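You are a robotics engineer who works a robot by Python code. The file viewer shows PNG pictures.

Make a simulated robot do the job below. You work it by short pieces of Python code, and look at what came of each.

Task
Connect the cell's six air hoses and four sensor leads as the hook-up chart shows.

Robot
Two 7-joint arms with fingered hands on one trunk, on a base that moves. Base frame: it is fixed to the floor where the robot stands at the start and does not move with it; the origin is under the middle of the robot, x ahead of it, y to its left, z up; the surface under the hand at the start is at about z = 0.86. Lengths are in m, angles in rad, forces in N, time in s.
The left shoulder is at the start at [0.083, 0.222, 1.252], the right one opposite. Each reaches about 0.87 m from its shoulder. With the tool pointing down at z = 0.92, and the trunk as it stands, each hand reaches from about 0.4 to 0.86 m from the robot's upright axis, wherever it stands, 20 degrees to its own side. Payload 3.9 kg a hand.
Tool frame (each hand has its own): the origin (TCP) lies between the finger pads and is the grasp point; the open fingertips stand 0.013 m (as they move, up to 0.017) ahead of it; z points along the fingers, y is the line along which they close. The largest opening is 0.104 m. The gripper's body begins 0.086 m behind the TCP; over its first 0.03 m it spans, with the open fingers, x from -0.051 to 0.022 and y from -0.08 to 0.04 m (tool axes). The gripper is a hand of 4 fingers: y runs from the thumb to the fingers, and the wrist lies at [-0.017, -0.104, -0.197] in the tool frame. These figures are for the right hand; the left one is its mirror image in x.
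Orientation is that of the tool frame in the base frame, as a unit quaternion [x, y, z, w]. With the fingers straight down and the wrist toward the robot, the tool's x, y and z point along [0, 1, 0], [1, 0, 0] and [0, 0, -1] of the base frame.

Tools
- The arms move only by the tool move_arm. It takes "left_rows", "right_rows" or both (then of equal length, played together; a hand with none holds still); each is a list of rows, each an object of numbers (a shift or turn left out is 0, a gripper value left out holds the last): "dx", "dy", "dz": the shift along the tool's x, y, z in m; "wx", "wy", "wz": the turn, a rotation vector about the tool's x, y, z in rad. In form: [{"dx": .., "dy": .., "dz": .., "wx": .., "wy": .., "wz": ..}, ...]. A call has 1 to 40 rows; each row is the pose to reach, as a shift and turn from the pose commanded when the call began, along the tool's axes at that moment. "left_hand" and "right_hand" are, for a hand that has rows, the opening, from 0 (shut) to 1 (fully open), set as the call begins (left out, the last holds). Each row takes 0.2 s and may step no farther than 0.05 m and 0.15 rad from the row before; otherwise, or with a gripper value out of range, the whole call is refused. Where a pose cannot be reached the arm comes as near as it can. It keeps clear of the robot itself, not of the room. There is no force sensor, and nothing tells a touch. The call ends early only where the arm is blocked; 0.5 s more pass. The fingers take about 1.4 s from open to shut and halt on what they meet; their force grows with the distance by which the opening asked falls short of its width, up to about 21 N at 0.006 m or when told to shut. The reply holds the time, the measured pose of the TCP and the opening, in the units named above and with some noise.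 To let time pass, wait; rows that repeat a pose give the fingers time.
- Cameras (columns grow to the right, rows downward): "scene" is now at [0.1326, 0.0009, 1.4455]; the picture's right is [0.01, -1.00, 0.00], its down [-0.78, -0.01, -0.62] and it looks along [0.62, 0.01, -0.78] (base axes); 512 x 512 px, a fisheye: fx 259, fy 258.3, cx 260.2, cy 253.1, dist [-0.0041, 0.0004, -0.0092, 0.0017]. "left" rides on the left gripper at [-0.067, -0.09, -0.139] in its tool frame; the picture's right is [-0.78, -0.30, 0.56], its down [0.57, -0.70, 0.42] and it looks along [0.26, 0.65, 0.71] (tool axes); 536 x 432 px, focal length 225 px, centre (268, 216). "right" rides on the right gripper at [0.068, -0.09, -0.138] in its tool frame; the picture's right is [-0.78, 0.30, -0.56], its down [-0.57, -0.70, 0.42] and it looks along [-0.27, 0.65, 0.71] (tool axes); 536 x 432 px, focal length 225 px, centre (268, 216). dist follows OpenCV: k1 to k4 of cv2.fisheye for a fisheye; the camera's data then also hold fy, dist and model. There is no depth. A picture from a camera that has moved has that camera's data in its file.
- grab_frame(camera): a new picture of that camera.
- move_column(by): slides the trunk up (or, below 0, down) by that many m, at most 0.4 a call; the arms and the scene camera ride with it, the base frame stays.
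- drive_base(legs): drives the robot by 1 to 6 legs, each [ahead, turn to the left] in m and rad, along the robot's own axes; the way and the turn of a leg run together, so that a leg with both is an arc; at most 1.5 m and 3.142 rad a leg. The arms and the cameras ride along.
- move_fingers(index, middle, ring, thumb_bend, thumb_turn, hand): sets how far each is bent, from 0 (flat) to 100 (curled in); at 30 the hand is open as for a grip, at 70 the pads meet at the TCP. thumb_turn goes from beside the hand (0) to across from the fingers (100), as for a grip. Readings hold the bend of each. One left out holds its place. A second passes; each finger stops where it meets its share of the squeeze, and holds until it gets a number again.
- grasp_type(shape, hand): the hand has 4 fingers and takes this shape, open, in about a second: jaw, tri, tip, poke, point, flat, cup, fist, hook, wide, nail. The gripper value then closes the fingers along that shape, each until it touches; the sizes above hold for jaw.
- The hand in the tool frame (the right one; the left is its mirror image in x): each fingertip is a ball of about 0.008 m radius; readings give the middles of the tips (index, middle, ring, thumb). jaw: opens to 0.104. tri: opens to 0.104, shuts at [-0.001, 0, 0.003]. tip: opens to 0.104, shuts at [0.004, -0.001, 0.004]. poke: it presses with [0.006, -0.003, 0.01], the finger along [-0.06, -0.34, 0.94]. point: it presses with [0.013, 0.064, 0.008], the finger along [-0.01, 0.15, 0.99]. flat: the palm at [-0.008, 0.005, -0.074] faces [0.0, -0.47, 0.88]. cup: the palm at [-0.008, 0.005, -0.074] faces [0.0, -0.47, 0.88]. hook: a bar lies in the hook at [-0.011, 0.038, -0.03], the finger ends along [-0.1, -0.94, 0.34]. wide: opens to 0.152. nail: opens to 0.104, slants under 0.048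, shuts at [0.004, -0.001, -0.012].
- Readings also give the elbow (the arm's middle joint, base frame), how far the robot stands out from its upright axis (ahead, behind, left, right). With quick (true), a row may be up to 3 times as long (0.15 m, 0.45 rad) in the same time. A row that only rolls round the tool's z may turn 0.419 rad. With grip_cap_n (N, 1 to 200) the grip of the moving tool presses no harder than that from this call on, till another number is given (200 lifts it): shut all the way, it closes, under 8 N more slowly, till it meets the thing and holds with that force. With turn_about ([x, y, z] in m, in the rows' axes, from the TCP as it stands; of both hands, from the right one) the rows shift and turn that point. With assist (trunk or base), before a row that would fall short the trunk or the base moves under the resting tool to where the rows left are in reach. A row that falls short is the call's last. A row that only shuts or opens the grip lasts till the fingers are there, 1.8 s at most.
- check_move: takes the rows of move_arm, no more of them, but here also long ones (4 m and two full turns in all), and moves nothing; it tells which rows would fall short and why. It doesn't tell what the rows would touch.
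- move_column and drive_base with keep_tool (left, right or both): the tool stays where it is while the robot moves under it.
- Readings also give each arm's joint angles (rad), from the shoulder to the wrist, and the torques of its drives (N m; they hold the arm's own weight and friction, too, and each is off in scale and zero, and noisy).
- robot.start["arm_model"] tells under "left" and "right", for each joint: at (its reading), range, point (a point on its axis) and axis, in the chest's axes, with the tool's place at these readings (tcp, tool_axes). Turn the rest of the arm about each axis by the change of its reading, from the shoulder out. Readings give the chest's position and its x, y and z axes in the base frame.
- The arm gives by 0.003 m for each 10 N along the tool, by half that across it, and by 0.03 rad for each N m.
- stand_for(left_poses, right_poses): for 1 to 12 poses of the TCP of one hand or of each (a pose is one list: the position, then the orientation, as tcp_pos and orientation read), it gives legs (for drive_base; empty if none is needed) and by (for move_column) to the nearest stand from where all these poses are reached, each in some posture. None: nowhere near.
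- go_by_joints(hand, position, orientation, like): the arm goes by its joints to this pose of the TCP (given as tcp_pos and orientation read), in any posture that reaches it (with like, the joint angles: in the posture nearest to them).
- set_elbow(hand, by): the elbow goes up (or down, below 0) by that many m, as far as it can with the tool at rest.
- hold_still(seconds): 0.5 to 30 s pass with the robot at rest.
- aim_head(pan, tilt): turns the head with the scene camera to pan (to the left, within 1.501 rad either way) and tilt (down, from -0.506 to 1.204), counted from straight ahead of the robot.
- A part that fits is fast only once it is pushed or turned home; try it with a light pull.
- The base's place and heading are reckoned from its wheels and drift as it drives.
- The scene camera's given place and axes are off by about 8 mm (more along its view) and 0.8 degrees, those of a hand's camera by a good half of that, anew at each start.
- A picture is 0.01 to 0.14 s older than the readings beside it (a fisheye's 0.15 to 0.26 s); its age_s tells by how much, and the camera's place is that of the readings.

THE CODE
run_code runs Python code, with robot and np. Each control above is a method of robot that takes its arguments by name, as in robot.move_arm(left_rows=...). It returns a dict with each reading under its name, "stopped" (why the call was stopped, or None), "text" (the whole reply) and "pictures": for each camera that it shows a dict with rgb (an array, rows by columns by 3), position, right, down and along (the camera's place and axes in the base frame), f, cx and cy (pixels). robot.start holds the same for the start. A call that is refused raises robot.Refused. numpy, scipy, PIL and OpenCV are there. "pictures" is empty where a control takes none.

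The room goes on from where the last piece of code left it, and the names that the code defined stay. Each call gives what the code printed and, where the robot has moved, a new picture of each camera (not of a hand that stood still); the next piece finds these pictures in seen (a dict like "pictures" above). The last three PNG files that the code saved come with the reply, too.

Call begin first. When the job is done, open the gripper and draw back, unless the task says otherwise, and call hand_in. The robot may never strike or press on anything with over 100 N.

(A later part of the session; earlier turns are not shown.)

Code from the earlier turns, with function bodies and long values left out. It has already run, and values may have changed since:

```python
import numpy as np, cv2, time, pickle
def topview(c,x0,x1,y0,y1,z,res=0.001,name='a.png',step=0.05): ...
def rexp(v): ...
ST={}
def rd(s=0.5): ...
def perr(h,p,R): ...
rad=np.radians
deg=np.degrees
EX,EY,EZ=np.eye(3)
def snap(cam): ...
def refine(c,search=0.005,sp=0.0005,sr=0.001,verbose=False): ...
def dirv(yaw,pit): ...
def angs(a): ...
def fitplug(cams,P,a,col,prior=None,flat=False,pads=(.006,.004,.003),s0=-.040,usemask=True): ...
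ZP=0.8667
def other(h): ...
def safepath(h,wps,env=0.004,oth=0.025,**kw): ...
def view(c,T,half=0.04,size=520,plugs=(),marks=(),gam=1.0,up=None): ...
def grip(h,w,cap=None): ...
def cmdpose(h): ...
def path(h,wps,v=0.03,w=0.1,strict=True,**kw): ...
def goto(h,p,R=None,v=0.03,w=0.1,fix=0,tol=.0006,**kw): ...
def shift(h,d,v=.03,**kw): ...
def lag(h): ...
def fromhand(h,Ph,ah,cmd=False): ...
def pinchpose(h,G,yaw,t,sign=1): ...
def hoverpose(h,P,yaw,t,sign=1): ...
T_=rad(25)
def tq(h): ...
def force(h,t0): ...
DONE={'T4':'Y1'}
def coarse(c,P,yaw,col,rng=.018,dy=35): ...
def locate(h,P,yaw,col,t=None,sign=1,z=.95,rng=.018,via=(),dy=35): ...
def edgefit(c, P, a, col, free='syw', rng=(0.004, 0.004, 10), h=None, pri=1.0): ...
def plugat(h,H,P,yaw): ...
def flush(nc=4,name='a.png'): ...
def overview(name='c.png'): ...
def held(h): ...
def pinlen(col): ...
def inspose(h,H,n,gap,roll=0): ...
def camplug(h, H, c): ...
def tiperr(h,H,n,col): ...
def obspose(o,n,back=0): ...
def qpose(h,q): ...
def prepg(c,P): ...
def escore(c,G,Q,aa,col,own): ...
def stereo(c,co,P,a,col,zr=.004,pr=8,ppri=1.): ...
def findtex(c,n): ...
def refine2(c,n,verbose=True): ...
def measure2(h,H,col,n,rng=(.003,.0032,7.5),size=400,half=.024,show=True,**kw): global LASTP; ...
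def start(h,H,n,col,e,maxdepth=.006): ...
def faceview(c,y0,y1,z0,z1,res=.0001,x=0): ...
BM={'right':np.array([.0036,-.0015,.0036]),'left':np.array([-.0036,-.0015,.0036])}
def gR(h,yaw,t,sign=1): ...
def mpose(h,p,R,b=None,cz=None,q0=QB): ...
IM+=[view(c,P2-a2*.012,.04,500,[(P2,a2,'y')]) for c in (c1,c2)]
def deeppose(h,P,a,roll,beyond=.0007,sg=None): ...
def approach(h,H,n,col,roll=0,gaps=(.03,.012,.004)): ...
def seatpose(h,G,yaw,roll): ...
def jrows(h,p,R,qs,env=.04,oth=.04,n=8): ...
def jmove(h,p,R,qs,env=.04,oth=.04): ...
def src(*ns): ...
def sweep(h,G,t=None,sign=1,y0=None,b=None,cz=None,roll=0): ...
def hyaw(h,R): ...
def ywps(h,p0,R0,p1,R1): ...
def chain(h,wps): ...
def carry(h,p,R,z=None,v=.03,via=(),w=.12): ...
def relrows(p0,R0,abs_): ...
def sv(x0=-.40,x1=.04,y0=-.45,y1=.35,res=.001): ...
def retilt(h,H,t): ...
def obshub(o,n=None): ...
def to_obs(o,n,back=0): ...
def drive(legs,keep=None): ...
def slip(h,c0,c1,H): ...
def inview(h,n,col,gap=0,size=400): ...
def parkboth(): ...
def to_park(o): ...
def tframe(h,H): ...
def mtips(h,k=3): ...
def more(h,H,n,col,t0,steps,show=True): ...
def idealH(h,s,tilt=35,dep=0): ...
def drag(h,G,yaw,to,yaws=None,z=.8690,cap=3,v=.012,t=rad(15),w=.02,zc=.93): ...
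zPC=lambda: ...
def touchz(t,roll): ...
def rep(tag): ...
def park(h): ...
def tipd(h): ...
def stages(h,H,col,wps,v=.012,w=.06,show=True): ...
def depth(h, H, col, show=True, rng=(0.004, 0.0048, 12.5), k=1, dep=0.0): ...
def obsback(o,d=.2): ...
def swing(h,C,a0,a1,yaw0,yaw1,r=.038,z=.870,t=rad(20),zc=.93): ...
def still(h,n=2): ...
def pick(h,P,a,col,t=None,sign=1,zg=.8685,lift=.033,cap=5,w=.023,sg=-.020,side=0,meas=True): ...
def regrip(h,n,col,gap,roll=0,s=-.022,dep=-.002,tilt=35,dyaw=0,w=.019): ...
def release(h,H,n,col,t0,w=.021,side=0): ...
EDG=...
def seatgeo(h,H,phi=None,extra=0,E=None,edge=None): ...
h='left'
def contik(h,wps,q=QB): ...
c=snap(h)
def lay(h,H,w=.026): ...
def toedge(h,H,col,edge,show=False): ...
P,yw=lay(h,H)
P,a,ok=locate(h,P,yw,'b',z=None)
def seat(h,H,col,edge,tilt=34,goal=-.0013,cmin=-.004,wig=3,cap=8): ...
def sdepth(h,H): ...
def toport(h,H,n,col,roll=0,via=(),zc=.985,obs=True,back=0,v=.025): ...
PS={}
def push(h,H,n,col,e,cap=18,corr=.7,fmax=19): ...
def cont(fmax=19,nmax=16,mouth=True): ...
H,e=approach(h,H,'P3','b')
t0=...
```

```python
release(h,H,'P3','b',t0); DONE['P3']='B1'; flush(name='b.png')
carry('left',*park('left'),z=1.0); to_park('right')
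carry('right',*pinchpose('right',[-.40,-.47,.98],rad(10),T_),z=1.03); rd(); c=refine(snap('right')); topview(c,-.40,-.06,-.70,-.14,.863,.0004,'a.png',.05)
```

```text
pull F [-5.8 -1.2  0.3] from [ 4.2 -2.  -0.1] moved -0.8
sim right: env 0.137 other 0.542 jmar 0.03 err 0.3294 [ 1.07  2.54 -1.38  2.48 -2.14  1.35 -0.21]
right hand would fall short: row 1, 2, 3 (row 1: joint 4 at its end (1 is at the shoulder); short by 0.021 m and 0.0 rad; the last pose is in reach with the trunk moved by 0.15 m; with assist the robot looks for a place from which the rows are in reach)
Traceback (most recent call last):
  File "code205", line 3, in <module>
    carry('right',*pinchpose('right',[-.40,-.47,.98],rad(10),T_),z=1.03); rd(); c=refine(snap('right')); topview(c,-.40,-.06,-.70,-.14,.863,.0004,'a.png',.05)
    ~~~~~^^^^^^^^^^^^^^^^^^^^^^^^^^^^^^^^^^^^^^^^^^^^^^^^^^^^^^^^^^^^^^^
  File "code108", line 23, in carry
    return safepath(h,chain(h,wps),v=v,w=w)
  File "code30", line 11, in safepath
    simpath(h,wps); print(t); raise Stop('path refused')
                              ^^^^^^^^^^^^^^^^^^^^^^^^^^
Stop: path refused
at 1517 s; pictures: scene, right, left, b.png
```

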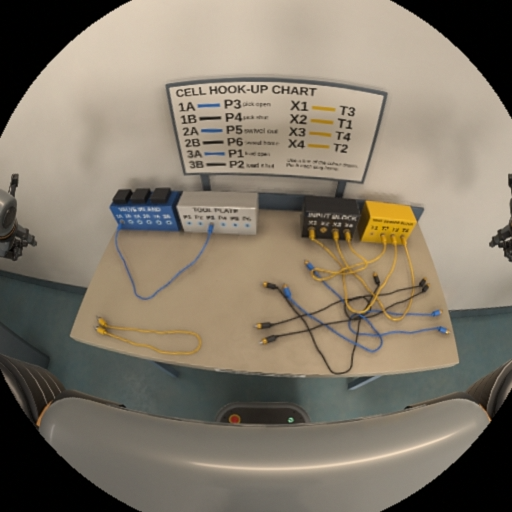

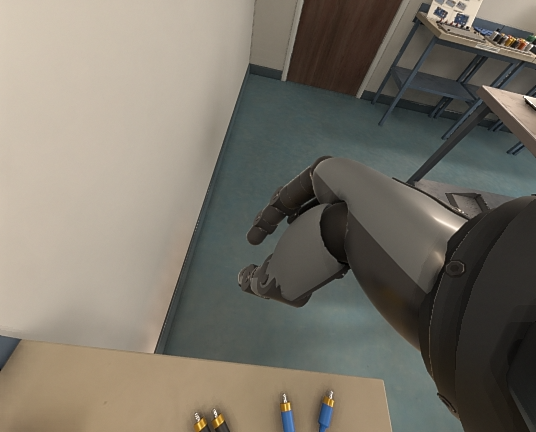

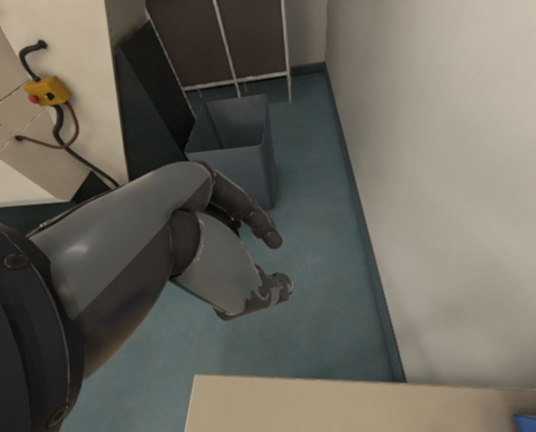

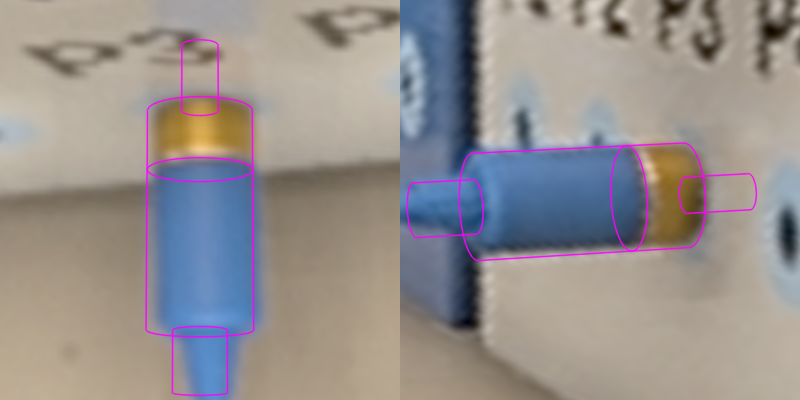

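```python
carry('left',*pinchpose('left',[-.17,-.31,.94],rad(-75),T_),z=1.03); rd(); c=refine(snap('left')); topview(c,-.40,-.06,-.66,-.2,.863,.0003,'a.png',.05)
```

```text
at 1525 s; pictures: scene, left, a.png
```

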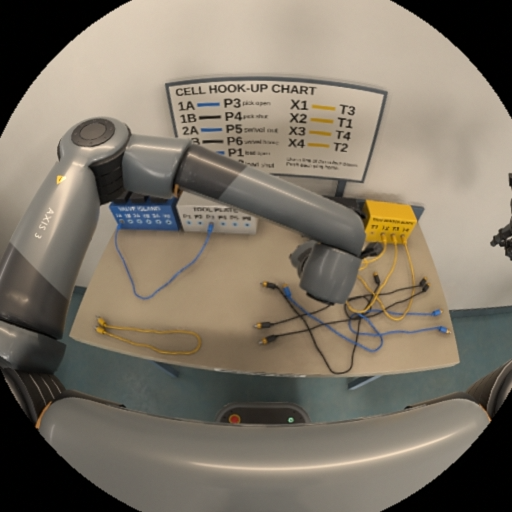

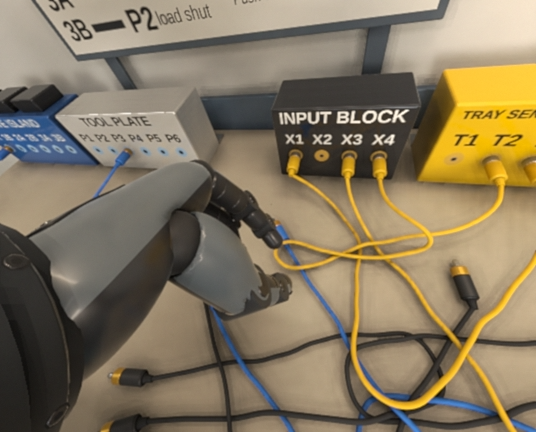

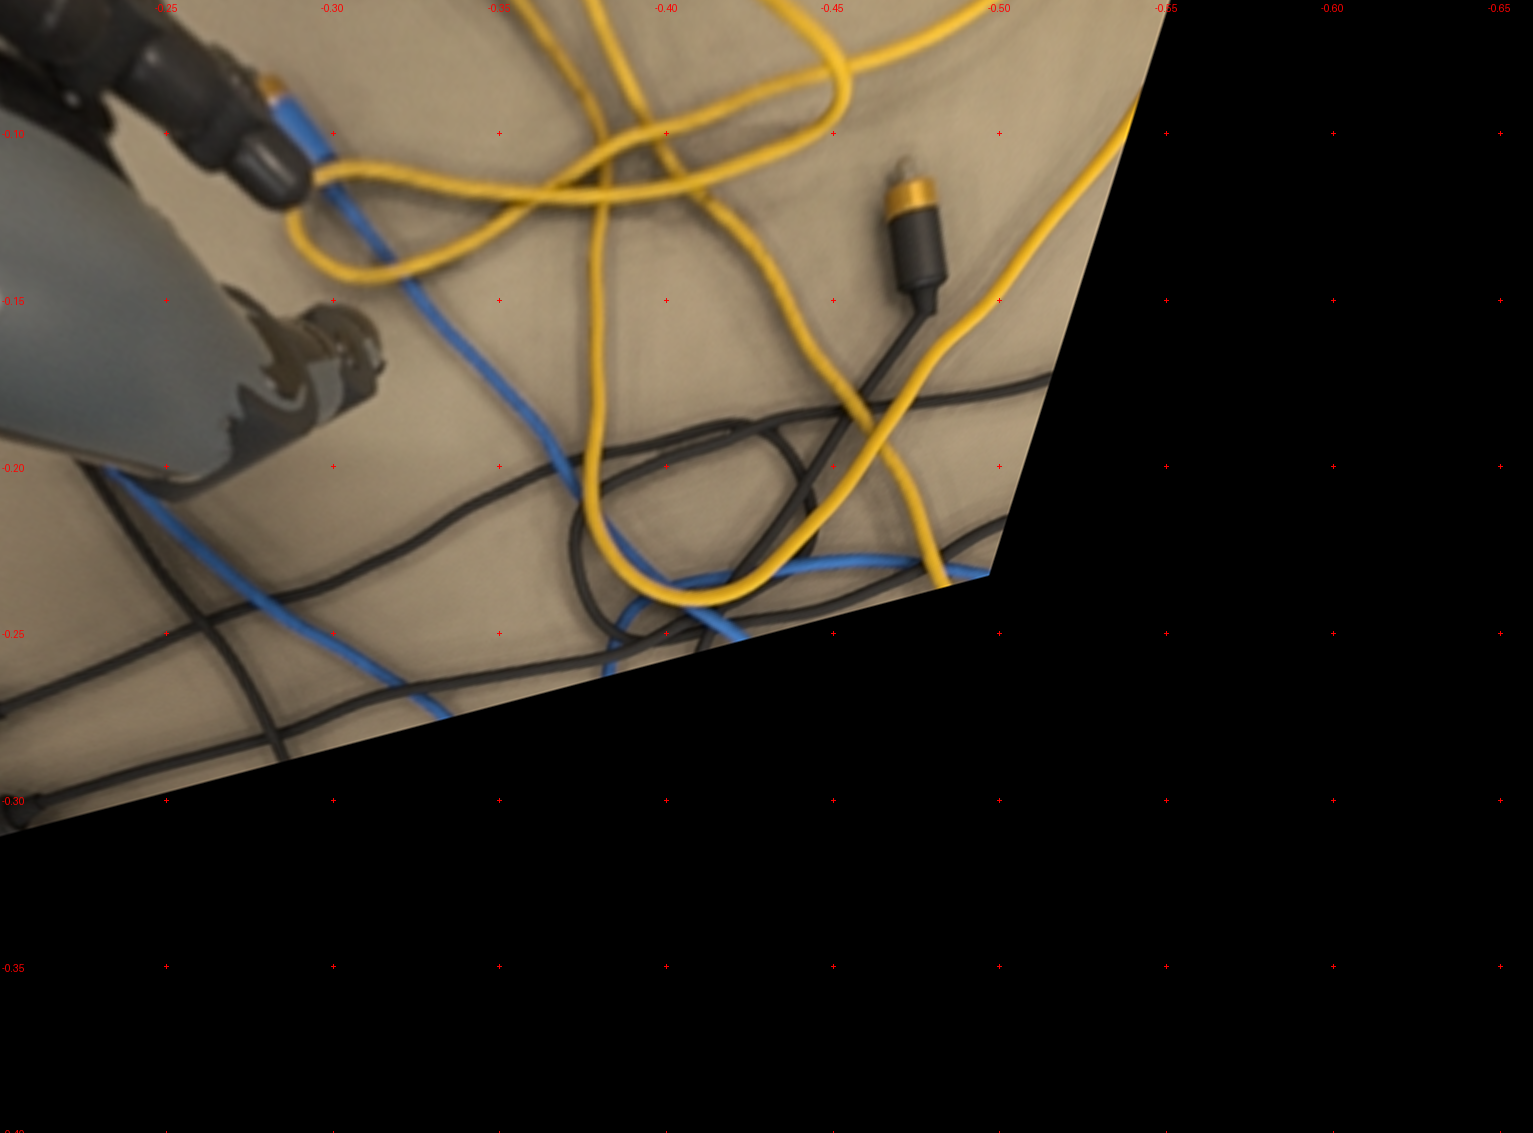

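```python
cA=c; carry('left',*pinchpose('left',[-.28,-.35,.925],rad(-85),T_)); rd(); c=snap('left'); topview(c,-.40,-.12,-.60,-.28,.863,.00022,'a.png',.05)
```

```text
at 1527 s; pictures: scene, left, a.png
```

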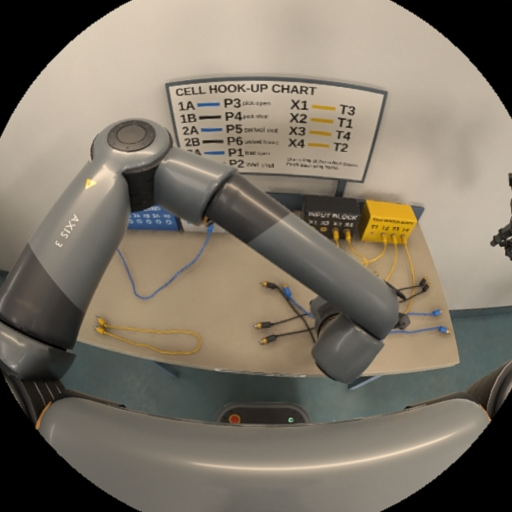

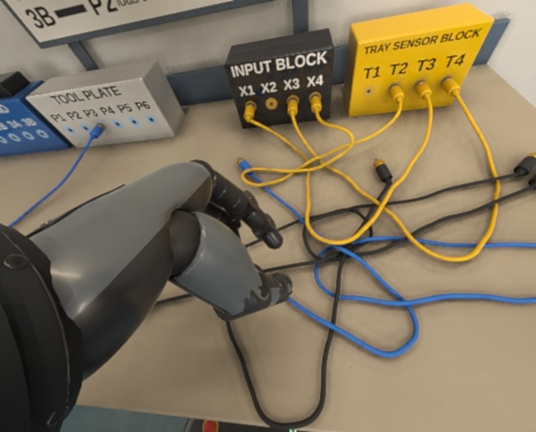

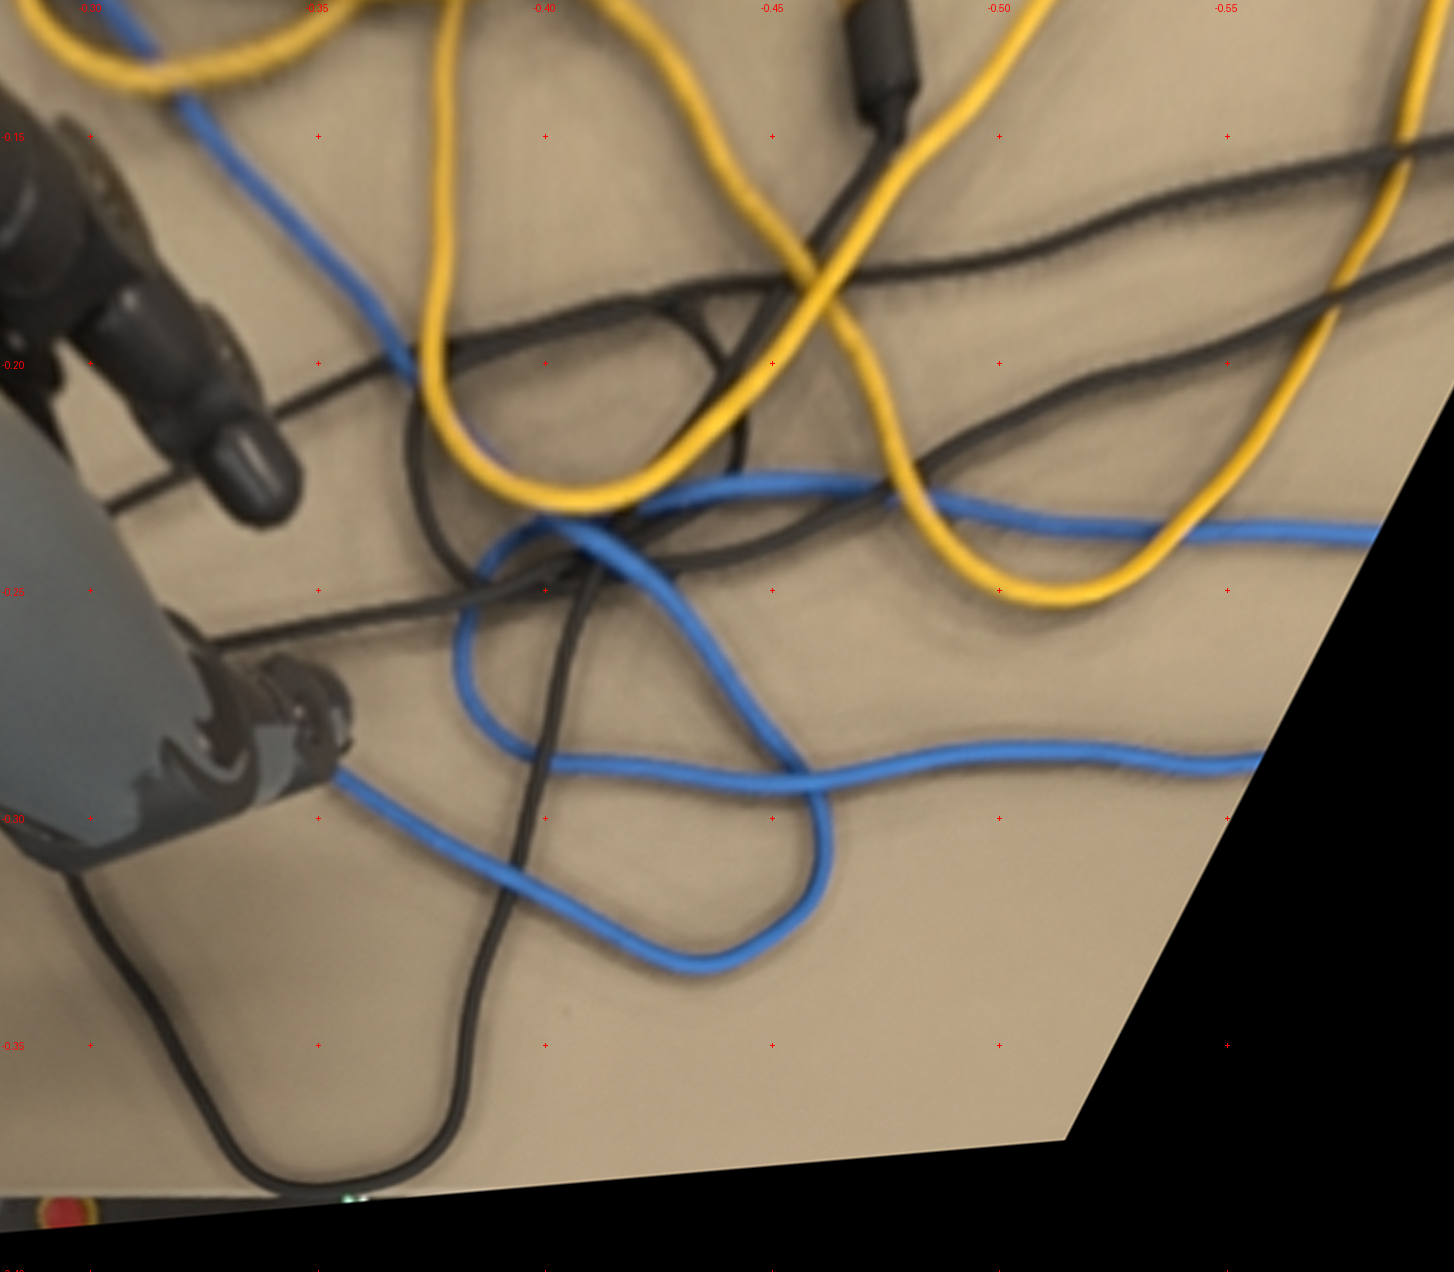

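```python
h='left'; print(sweep(h,[-.168,-.195]))
P,a,ok=locate(h,[-.165,-.176],rad(80),'k',z=.98); c=snap(h); IM.append(np.array(topview(c,-.24,-.10,-.28,-.12,.866,.00035,None,.02))); flush()
```

```text
-220:0.04 -200:0.09 -180:0.10 -160:0.11 -140:0.15 -120:0.59 -100:0.34 -80:0.45 -60:0.56 -40:0.62 -20:0.53 0:0.45 20:0.37 40:0.30 60:0.25 80:0.24 100:0.31 120:0.45 140:0.65 160:0.89 180:0.64 200:0.36
located [-0.165  -0.1723] yaw 80.8 coarse 0.268 fit 0.323 moved 2.0 mm
at 1534 s; pictures: scene, left, a.png
```

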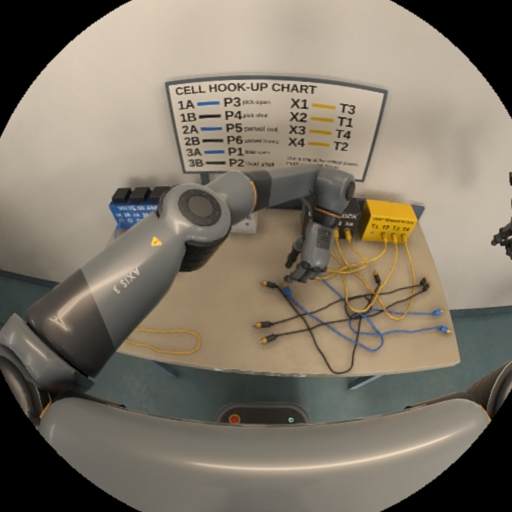

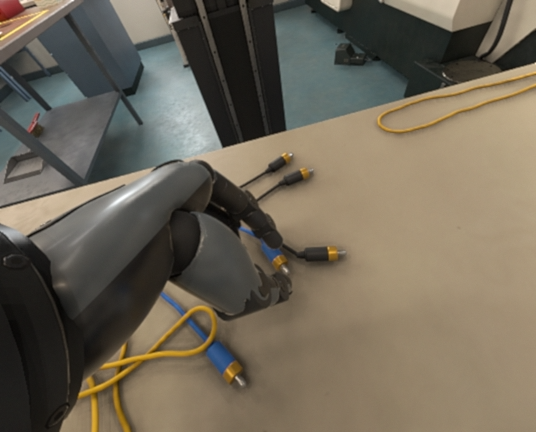

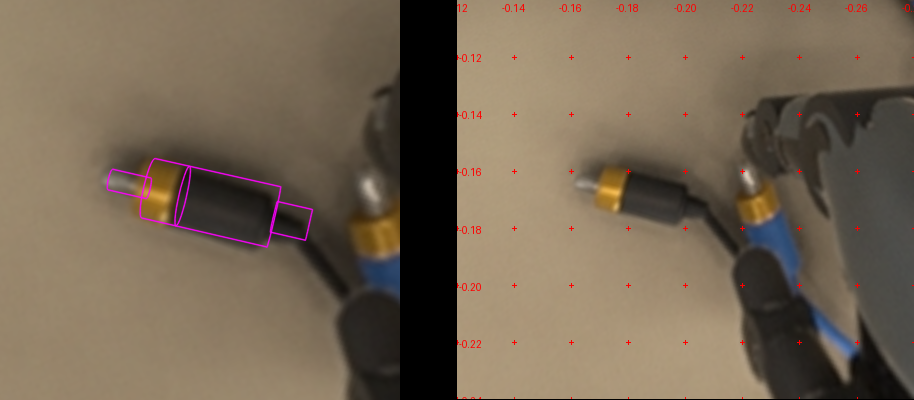

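```python
def locate(h,P,yaw,col,t=None,sign=1,z=.95,rng=.018,via=(),dy=35):
    t=T_ if t is None else t; P=np.r_[P[:2],ZP]
    if ST[h+'_gripper_width']<.02 or ST[h+'_gripper_width']>.032: grip(h,.026)
    carry(h,*hoverpose(h,P,yaw,t,sign),z=z,via=via); still(h)
    return find(snap(h),P,yaw,col,rng,dy)
def find(c,P,yaw,col,rng=.018,dy=35):
    P1,y1,sc=coarse(c,np.r_[P[:2],ZP],yaw,col,rng,dy)
    P2,a,e=fitplug([c],P1,dirv(y1,0),col,flat=True,pads=(.004,.003))
    if col=='k': P2,a=edgefit(c,P2+a*.001,a,col,rng=(.002,.0016,5),pri=.5)
    print('located',P2[:2],'yaw %.1f'%deg(angs(a)[0]),'coarse %.3f fit %.3f moved %.1f mm'%(sc,e,1000*np.linalg.norm(P2-P1)))
    IM.append(view(c,P2-a*.012,.045,400,[(P2,a,col)]))
    return P2,a,(sc<(.3 if col=='k' else .13) and np.linalg.norm(P2-P1)<.0035)
P,a,ok=find(c,P,angs(a)[0],'k'); assert ok
H=pick(h,P,a,'k',lift=.014)
try: stages(h,H,'k',[plugat(h,H,[-.135,-.175,.882],rad(45)),plugat(h,H,[-.085,-.195,.882],rad(8))],v=.012,w=.08)
finally: flush(5)
```

```text
edge ds 0.5 dy 0.9 dyaw -0.7 score 0.70
located [-0.1655 -0.1707] yaw 81.6 coarse 0.231 fit 0.286 moved 1.0 mm
down [ 0.  -0.1  0.2] [ 0.1 -0.3 -2. ] closed 0.0062 27.9 -4.5 | 0.0052 24.5 -5.4 | 0.0051 24.5 -2.8 | 0.0051 24.1 -3.0 | 0.0053 25.0 -0.1 | up 0.0052 25.0
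edge ds -1.2 dy -3.9 dyaw -2.4 score 0.66
off by height 3.5
 at [-0.154 -0.19   0.887] tips 24.2 0.004 [0.22 0.05 0.97]
 at [-0.109 -0.196  0.887] tips 24.2 0.0039 [ 0.09 -0.06  0.97]
at 1547 s; pictures: scene, left, a.png
```

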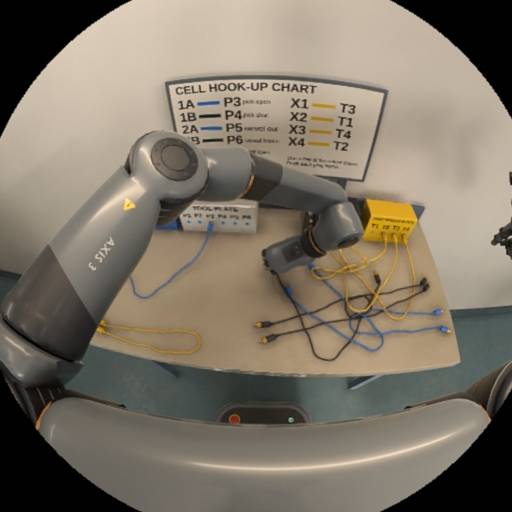

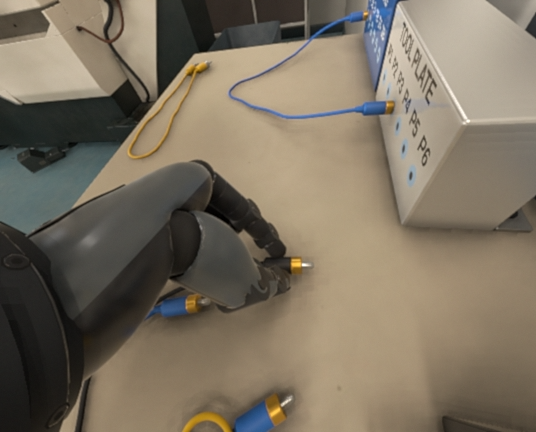

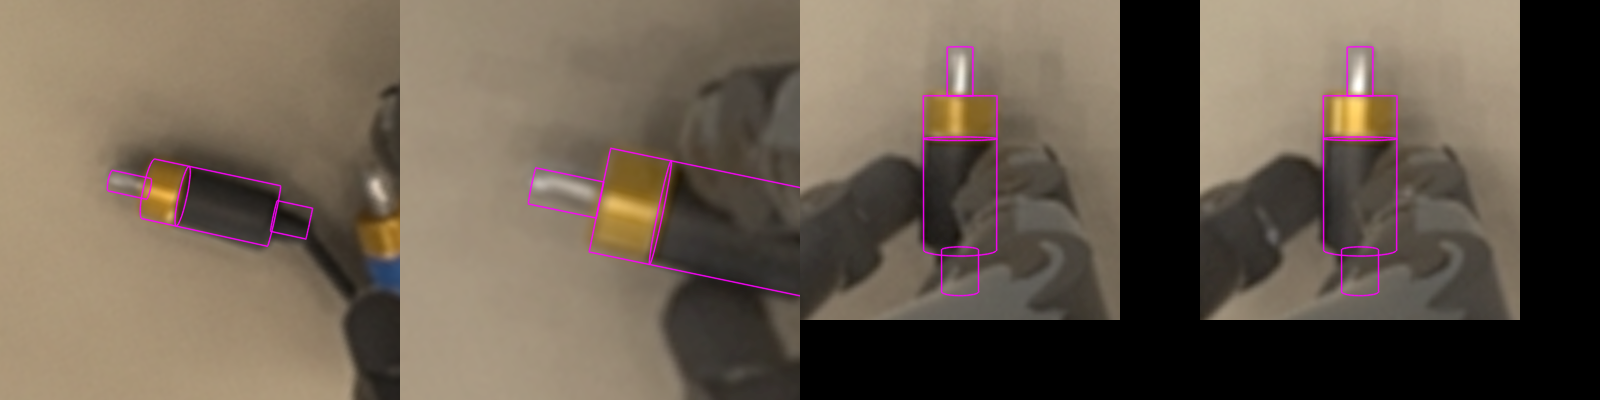

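```python
stages(h,H,'k',[plugat(h,H,[-.005,-.19,.885],rad(0)),plugat(h,H,[-.05,-.195,.882],rad(0))],v=.01,show=False)
P,yw=lay(h,H); P,a,ok=locate(h,P,yw,'k',z=None); assert ok
H=pick(h,P,a,'k',lift=.015)
try: toedge(h,H,'k','Xl')
finally: flush()
```

```text
at [-0.029 -0.187  0.89 ] tips 24.2 0.0039 [0.06 0.01 0.99]
 at [-0.074 -0.192  0.887] tips 24.2 0.0039 [ 0.03 -0.02  0.99]
edge ds 0.2 dy 0.5 dyaw 1.2 score 0.70
located [-0.0481 -0.1864] yaw 17.0 coarse 0.122 fit 0.180 moved 1.1 mm
down [ 0.7 -0.5 -0.9] [ 0.   0.1 -3.4] closed 0.005 26.5 -4.5 | 0.0052 24.6 -4.3 | 0.0051 24.6 -1.5 | 0.0051 24.6 -2.4 | 0.0039 25.0 -0.2 | up 0.0035 25.0
edge ds -1.1 dy -2.5 dyaw -2.8 score 0.76
off by height 4.1
 at [-0.073 -0.233  0.98 ] tips 25.0 0.0028 [0.1  0.05 0.98]
sim left: env 0.021 other 0.215 jmar 0.18 err 0.0001 [ 1.77 -0.21 -1.93  0.21 -1.49  1.75 -0.44]
left hand would fall short: row 1 (row 1: the arm would meet the robot's body; short by 0.007 m and 0.0 rad; another posture of the arm reaches the last pose; with assist the robot looks for a place from which the rows are in reach)
Traceback (most recent call last):
  File "code210", line 4, in <module>
    try: toedge(h,H,'k','Xl')
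         ~~~~~~^^^^^^^^^^^^^^
  File "code202", line 9, in toedge
    stages(h,H,col,W,show=show)
    ~~~~~~^^^^^^^^^^^^^^^^^^^^^
  File "code177", line 4, in stages
    safepath(h,chain(h,[(p,R)]),v=v,w=w); c=snap(h)
    ~~~~~~~~^^^^^^^^^^^^^^^^^^^^^^^^^^^^
  File "code30", line 11, in safepath
    simpath(h,wps); print(t); raise Stop('path refused')
                              ^^^^^^^^^^^^^^^^^^^^^^^^^^
Stop: path refused
at 1567 s; pictures: scene, left, a.png
```

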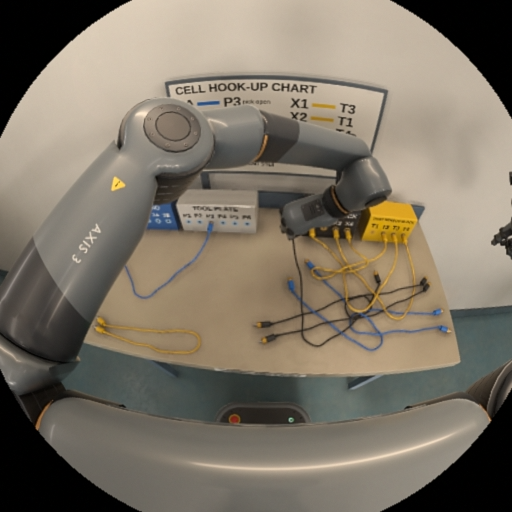

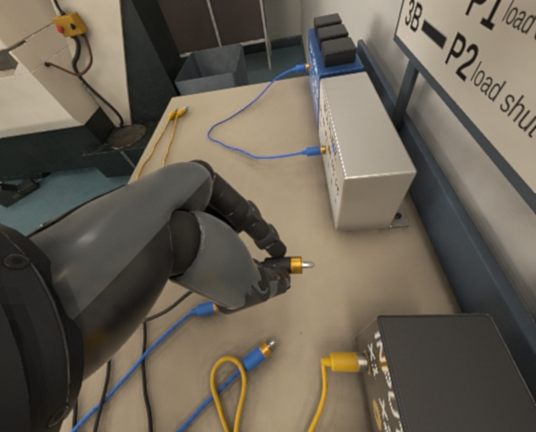

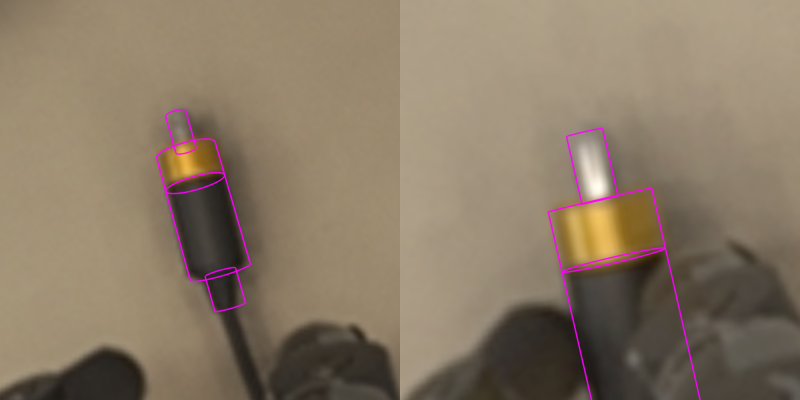

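```python
def toedge(h,H,col,edge,show=False):
    s=1 if h=='right' else -1; E,psi,phi=EDG[edge]; E=np.array(E)
    p,R,d,off,_=seatgeo(h,retilt(h,H,rad(34)),edge=edge); R0=rexp(EZ*rad(psi))@inspose(h,H,'X1',0)[1]; p0=cmdpose(h)[0]
    if edge=='Pf': W=[(np.r_[-.10,p[1],.95],R0),(np.r_[-.06,p[1],.99],R),(p+d*.022,R)]
    elif edge=='Ll': W=[(np.r_[p[0],E[1]-.02,.90],R0),(p+d*.022,R)]
    else: W=([(np.r_[min(p0[0],-.065),E[1]-s*.06,E[2]-.01],R0)] if p0[2]<.95 else [])+[(p+[-.06,0,0]+d*.028,R),(p+d*.022,R)]
    stages(h,H,col,W,show=show)
    c=refine(snap(h),verbose=True); ax=dirv(rad(psi),0); IM.append(view(c,E+ax*.02,.035,400,[],[E+ax*k for k in (.02,.03)],gam=.8))
toedge(h,H,'k','Xl'); H=seat(h,H,'k','Xl'); H1,_=depth(h,H,'k'); flush()
```

```text
at [-0.049 -0.246  0.992] tips 25.1 0.0033 [ 0.03 -2.82  0.92]
 at [ 0.011 -0.249  0.987] tips 25.1 0.0033 [ 0.13 -2.87  0.92]
no ports
off 4.2
  cmd 0.5 at 2.1 unl 4.2 lat [-0.   0.6 -0.4] F [ 0.2 -4.2 -5.2] slip -1.3 0.4 (0.97) 24.6
  cmd -0.7 at 2.6 unl 4.4 lat [-0.   0.1 -0.1] F [-0.9 -3.2 -4.9] slip -1.5 0.2 (0.97) 24.8
  cmd -1.9 at 2.3 unl 4.3 lat [-0.   0.3 -0.2] F [-1.  -3.7 -5.5] slip -1.5 0.4 (0.97) 24.8
  cmd -2.7 at -1.1 unl -0.5 lat [ 0.  -0.8  0.6] F [ 0.6 -1.4 -1.3] slip -2.0 1.9 (0.97) 25.6
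  cmd -3.5 at -4.3 unl -4.3 lat [ 0.   0.2 -0.1] F [0.  0.6 0.3] slip -1.9 3.5 (0.97) 23.8
seated 22.1 0.0041
edge ds 0.8 dy 3.8 dyaw 0.5 score 0.83
side 2.2  s -20.4 tips 22.1 w 4.1
at 1585 s; pictures: scene, left, a.png
```

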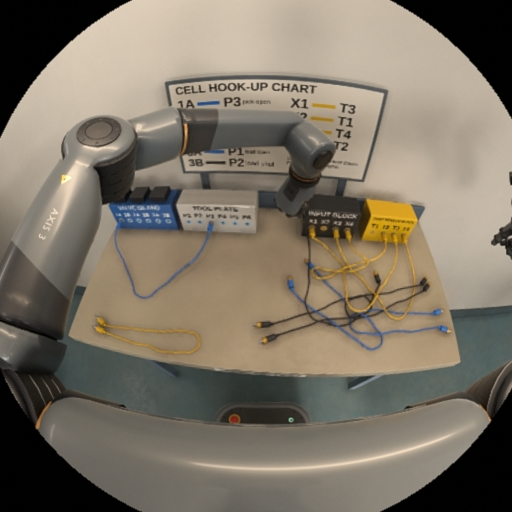

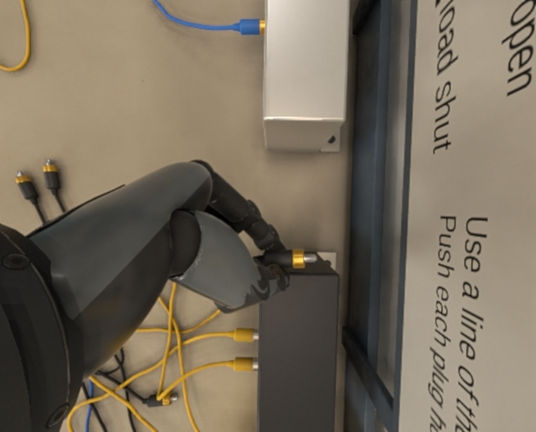

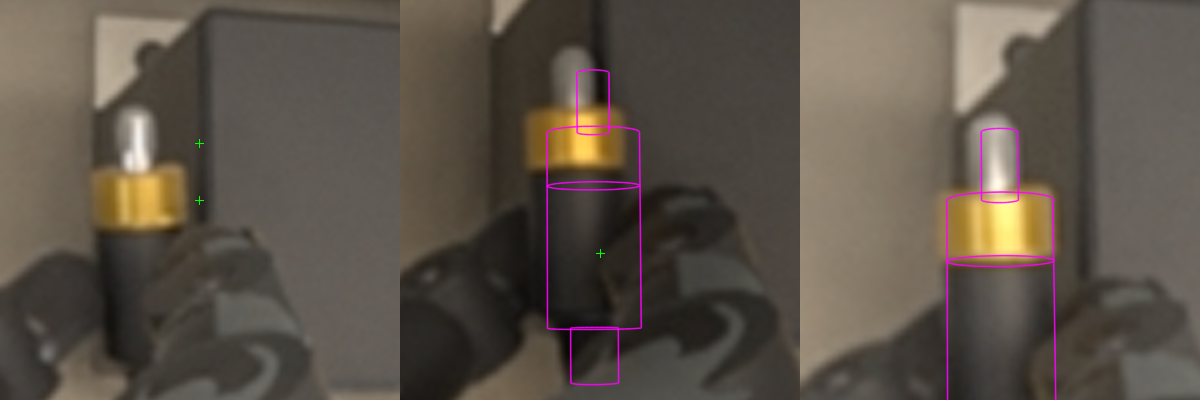

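```python
grip(h,0,cap=12); p0,R0=cmdpose(h)
safepath(h,chain(h,[(p0+[-.075,.01,0],R0),pinchpose(h,[-.10,-.17,.93],rad(15),T_)]),v=.012,w=.08); t0=tq(h)
for G,yw in (([-.13,-.08,.905],30),([-.15,.0,.905],40),([-.16,.08,.905],50)):
    tt=tq(h); safepath(h,chain(h,[pinchpose(h,G,rad(yw),T_)]),v=.008,w=.08); print(G,tipd(h),lag(h)); sv(-.4,0,-.7,.1)
c=snap(h); IM.append(view(c,fromhand(h,*H)[0],.04,400)); flush(2)
```

```text
[-0.13, -0.08, 0.905] 20.9 [-1.8 -1.4  0.3]
[-0.15, 0.0, 0.905] 19.5 [-2.4 -0.8 -0.1]
[-0.16, 0.08, 0.905] 12.7 [-1.2  0.4 -0.5]
at 1598 s; pictures: scene, left, a.png
```

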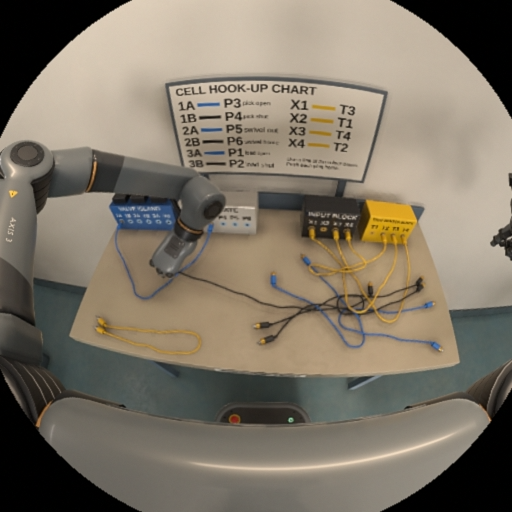

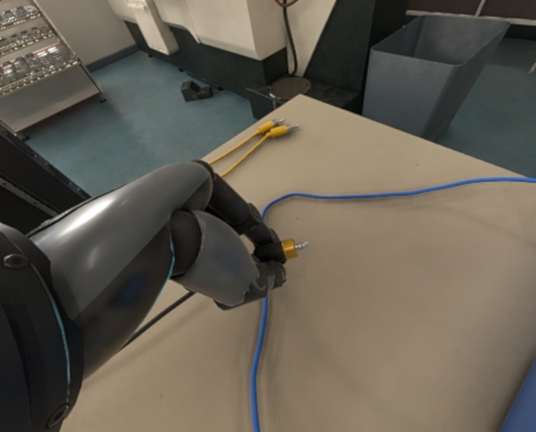

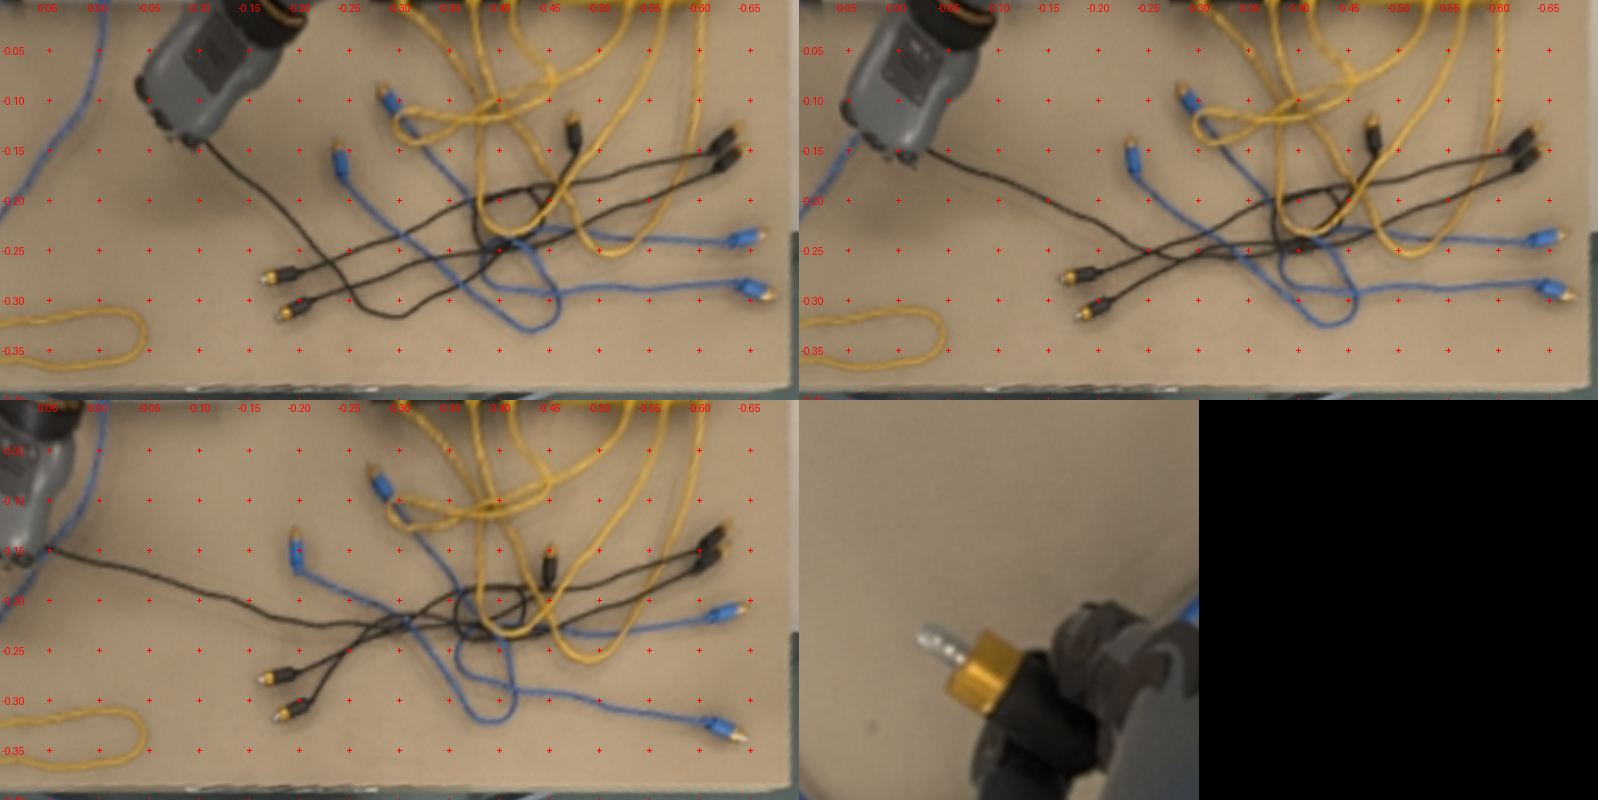

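```python
overview()
print(cmdpose('left'),tipd('left'))
```

```text
(array([-0.1629,  0.0762,  0.9078]), array([[-0.3257, -0.9186,  0.224 ],
       [-0.8489,  0.3884,  0.3584],
       [-0.4162, -0.0734, -0.9063]])) 12.7
at 1598 s; pictures: c.png
```

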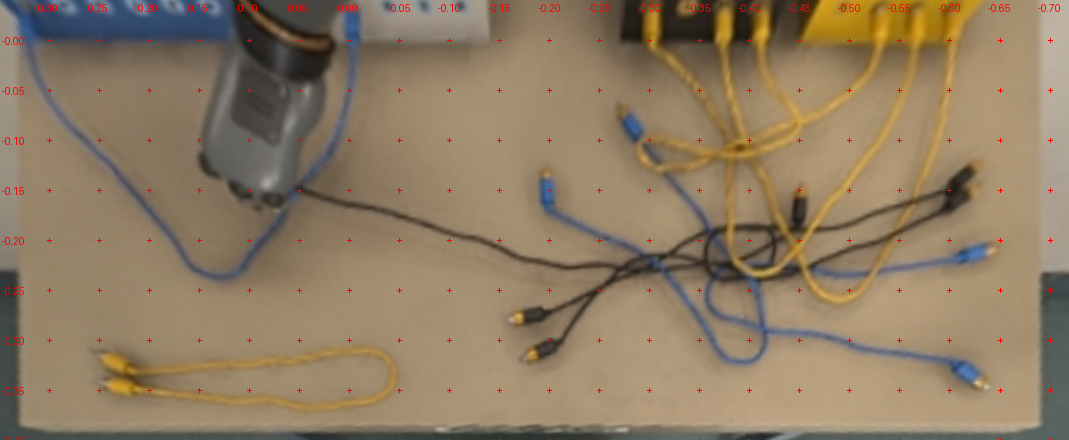

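```python
c=snap('right'); print(c['position'],cmdpose('right')[0])
IM.append(np.array(topview(c,-.36,-.02,-.68,-.12,.864,.0005,None)))
flush()
```

```text
[-0.1457 -0.6813  1.2362] [-0.1615 -0.7647  1.0728]
at 1598 s; pictures: a.png
```

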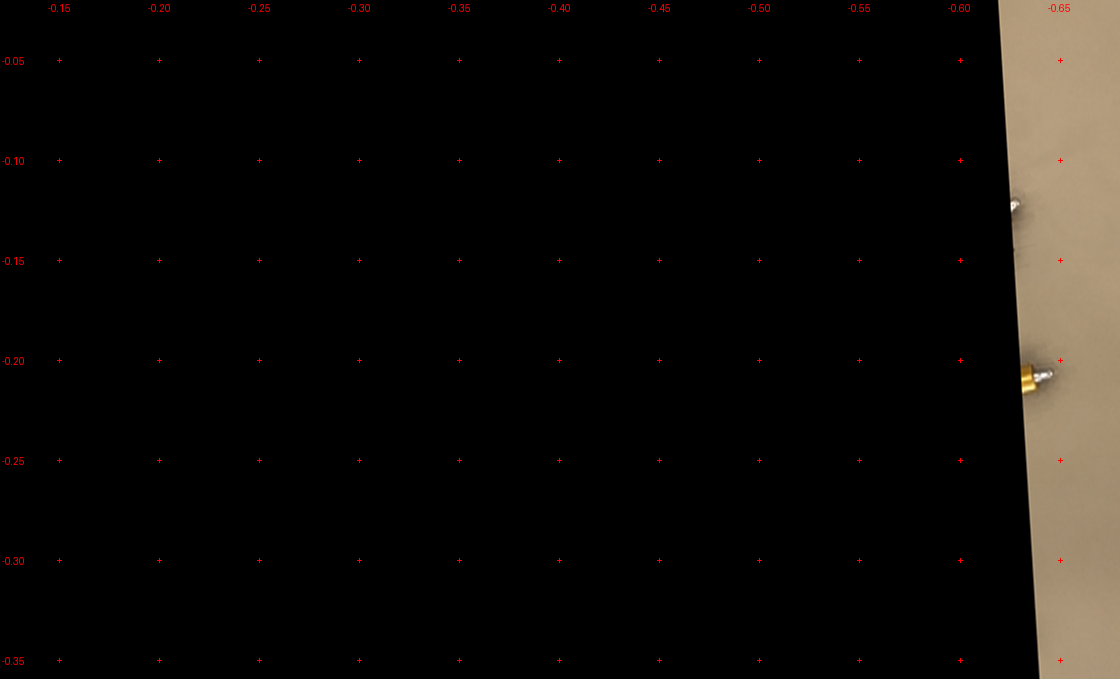

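```python
import inspect
p,R=pinchpose('right',[-.19,-.42,1.0],rad(0),T_)
carry('right',p,R,z=1.03,v=.04); still('right')
c=snap('right'); print(c['position'],c['along'])
IM.append(np.array(topview(c,-.36,-.02,-.68,-.12,.864,.0005,None)))
flush()
```

```text
[-0.1747 -0.3394  1.1678] [-0.1255 -0.583  -0.8027]
at 1602 s; pictures: scene, right, a.png
```

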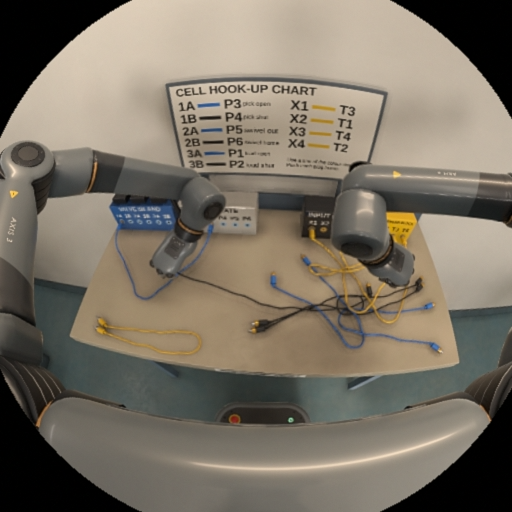

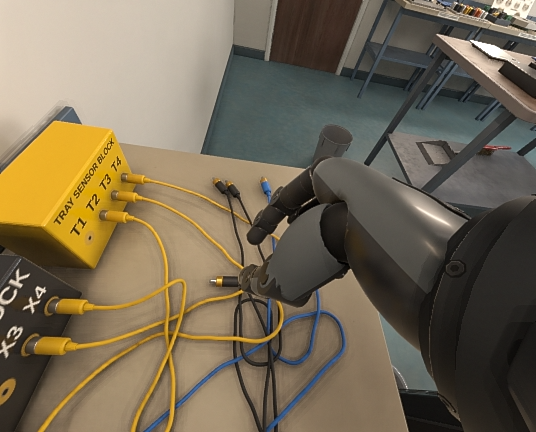

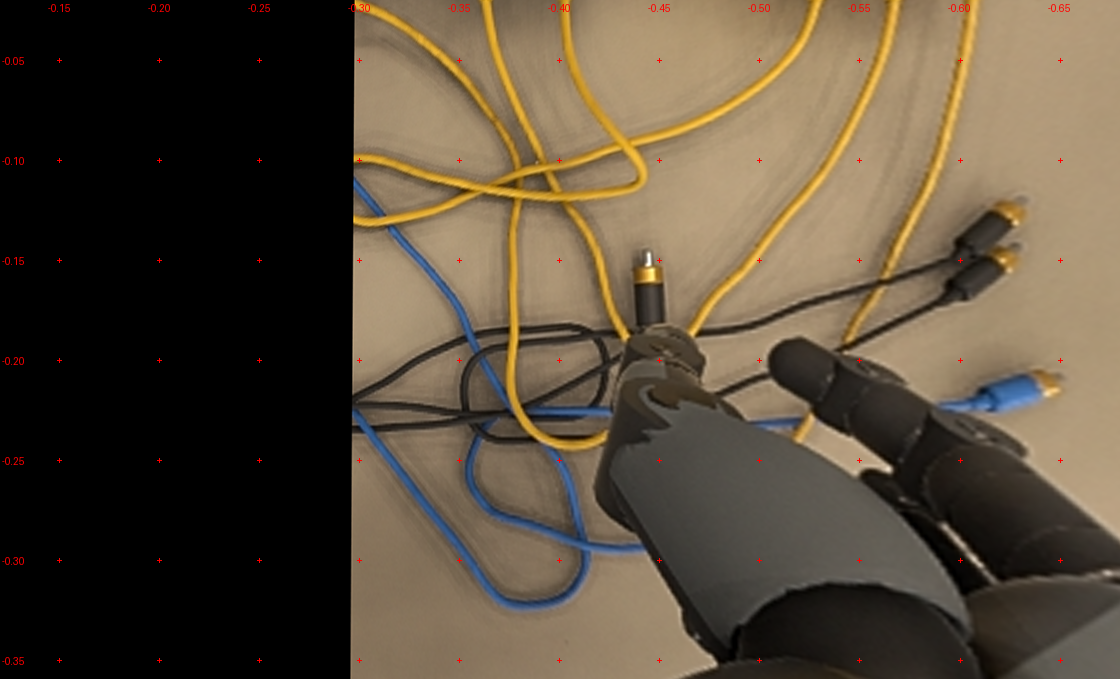

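```python
p,R=pinchpose('right',[-.32,-.33,.96],rad(10),T_)
carry('right',p,R,v=.04); still('right')
c=snap('right'); print(c['position'],c['along'])
IM.append(np.array(topview(c,-.32,-.10,-.56,-.24,.864,.0003,None)))
flush()
```

```text
[-0.319  -0.2485  1.1289] [-0.0242 -0.5902 -0.8069]
at 1605 s; pictures: scene, right, a.png
```

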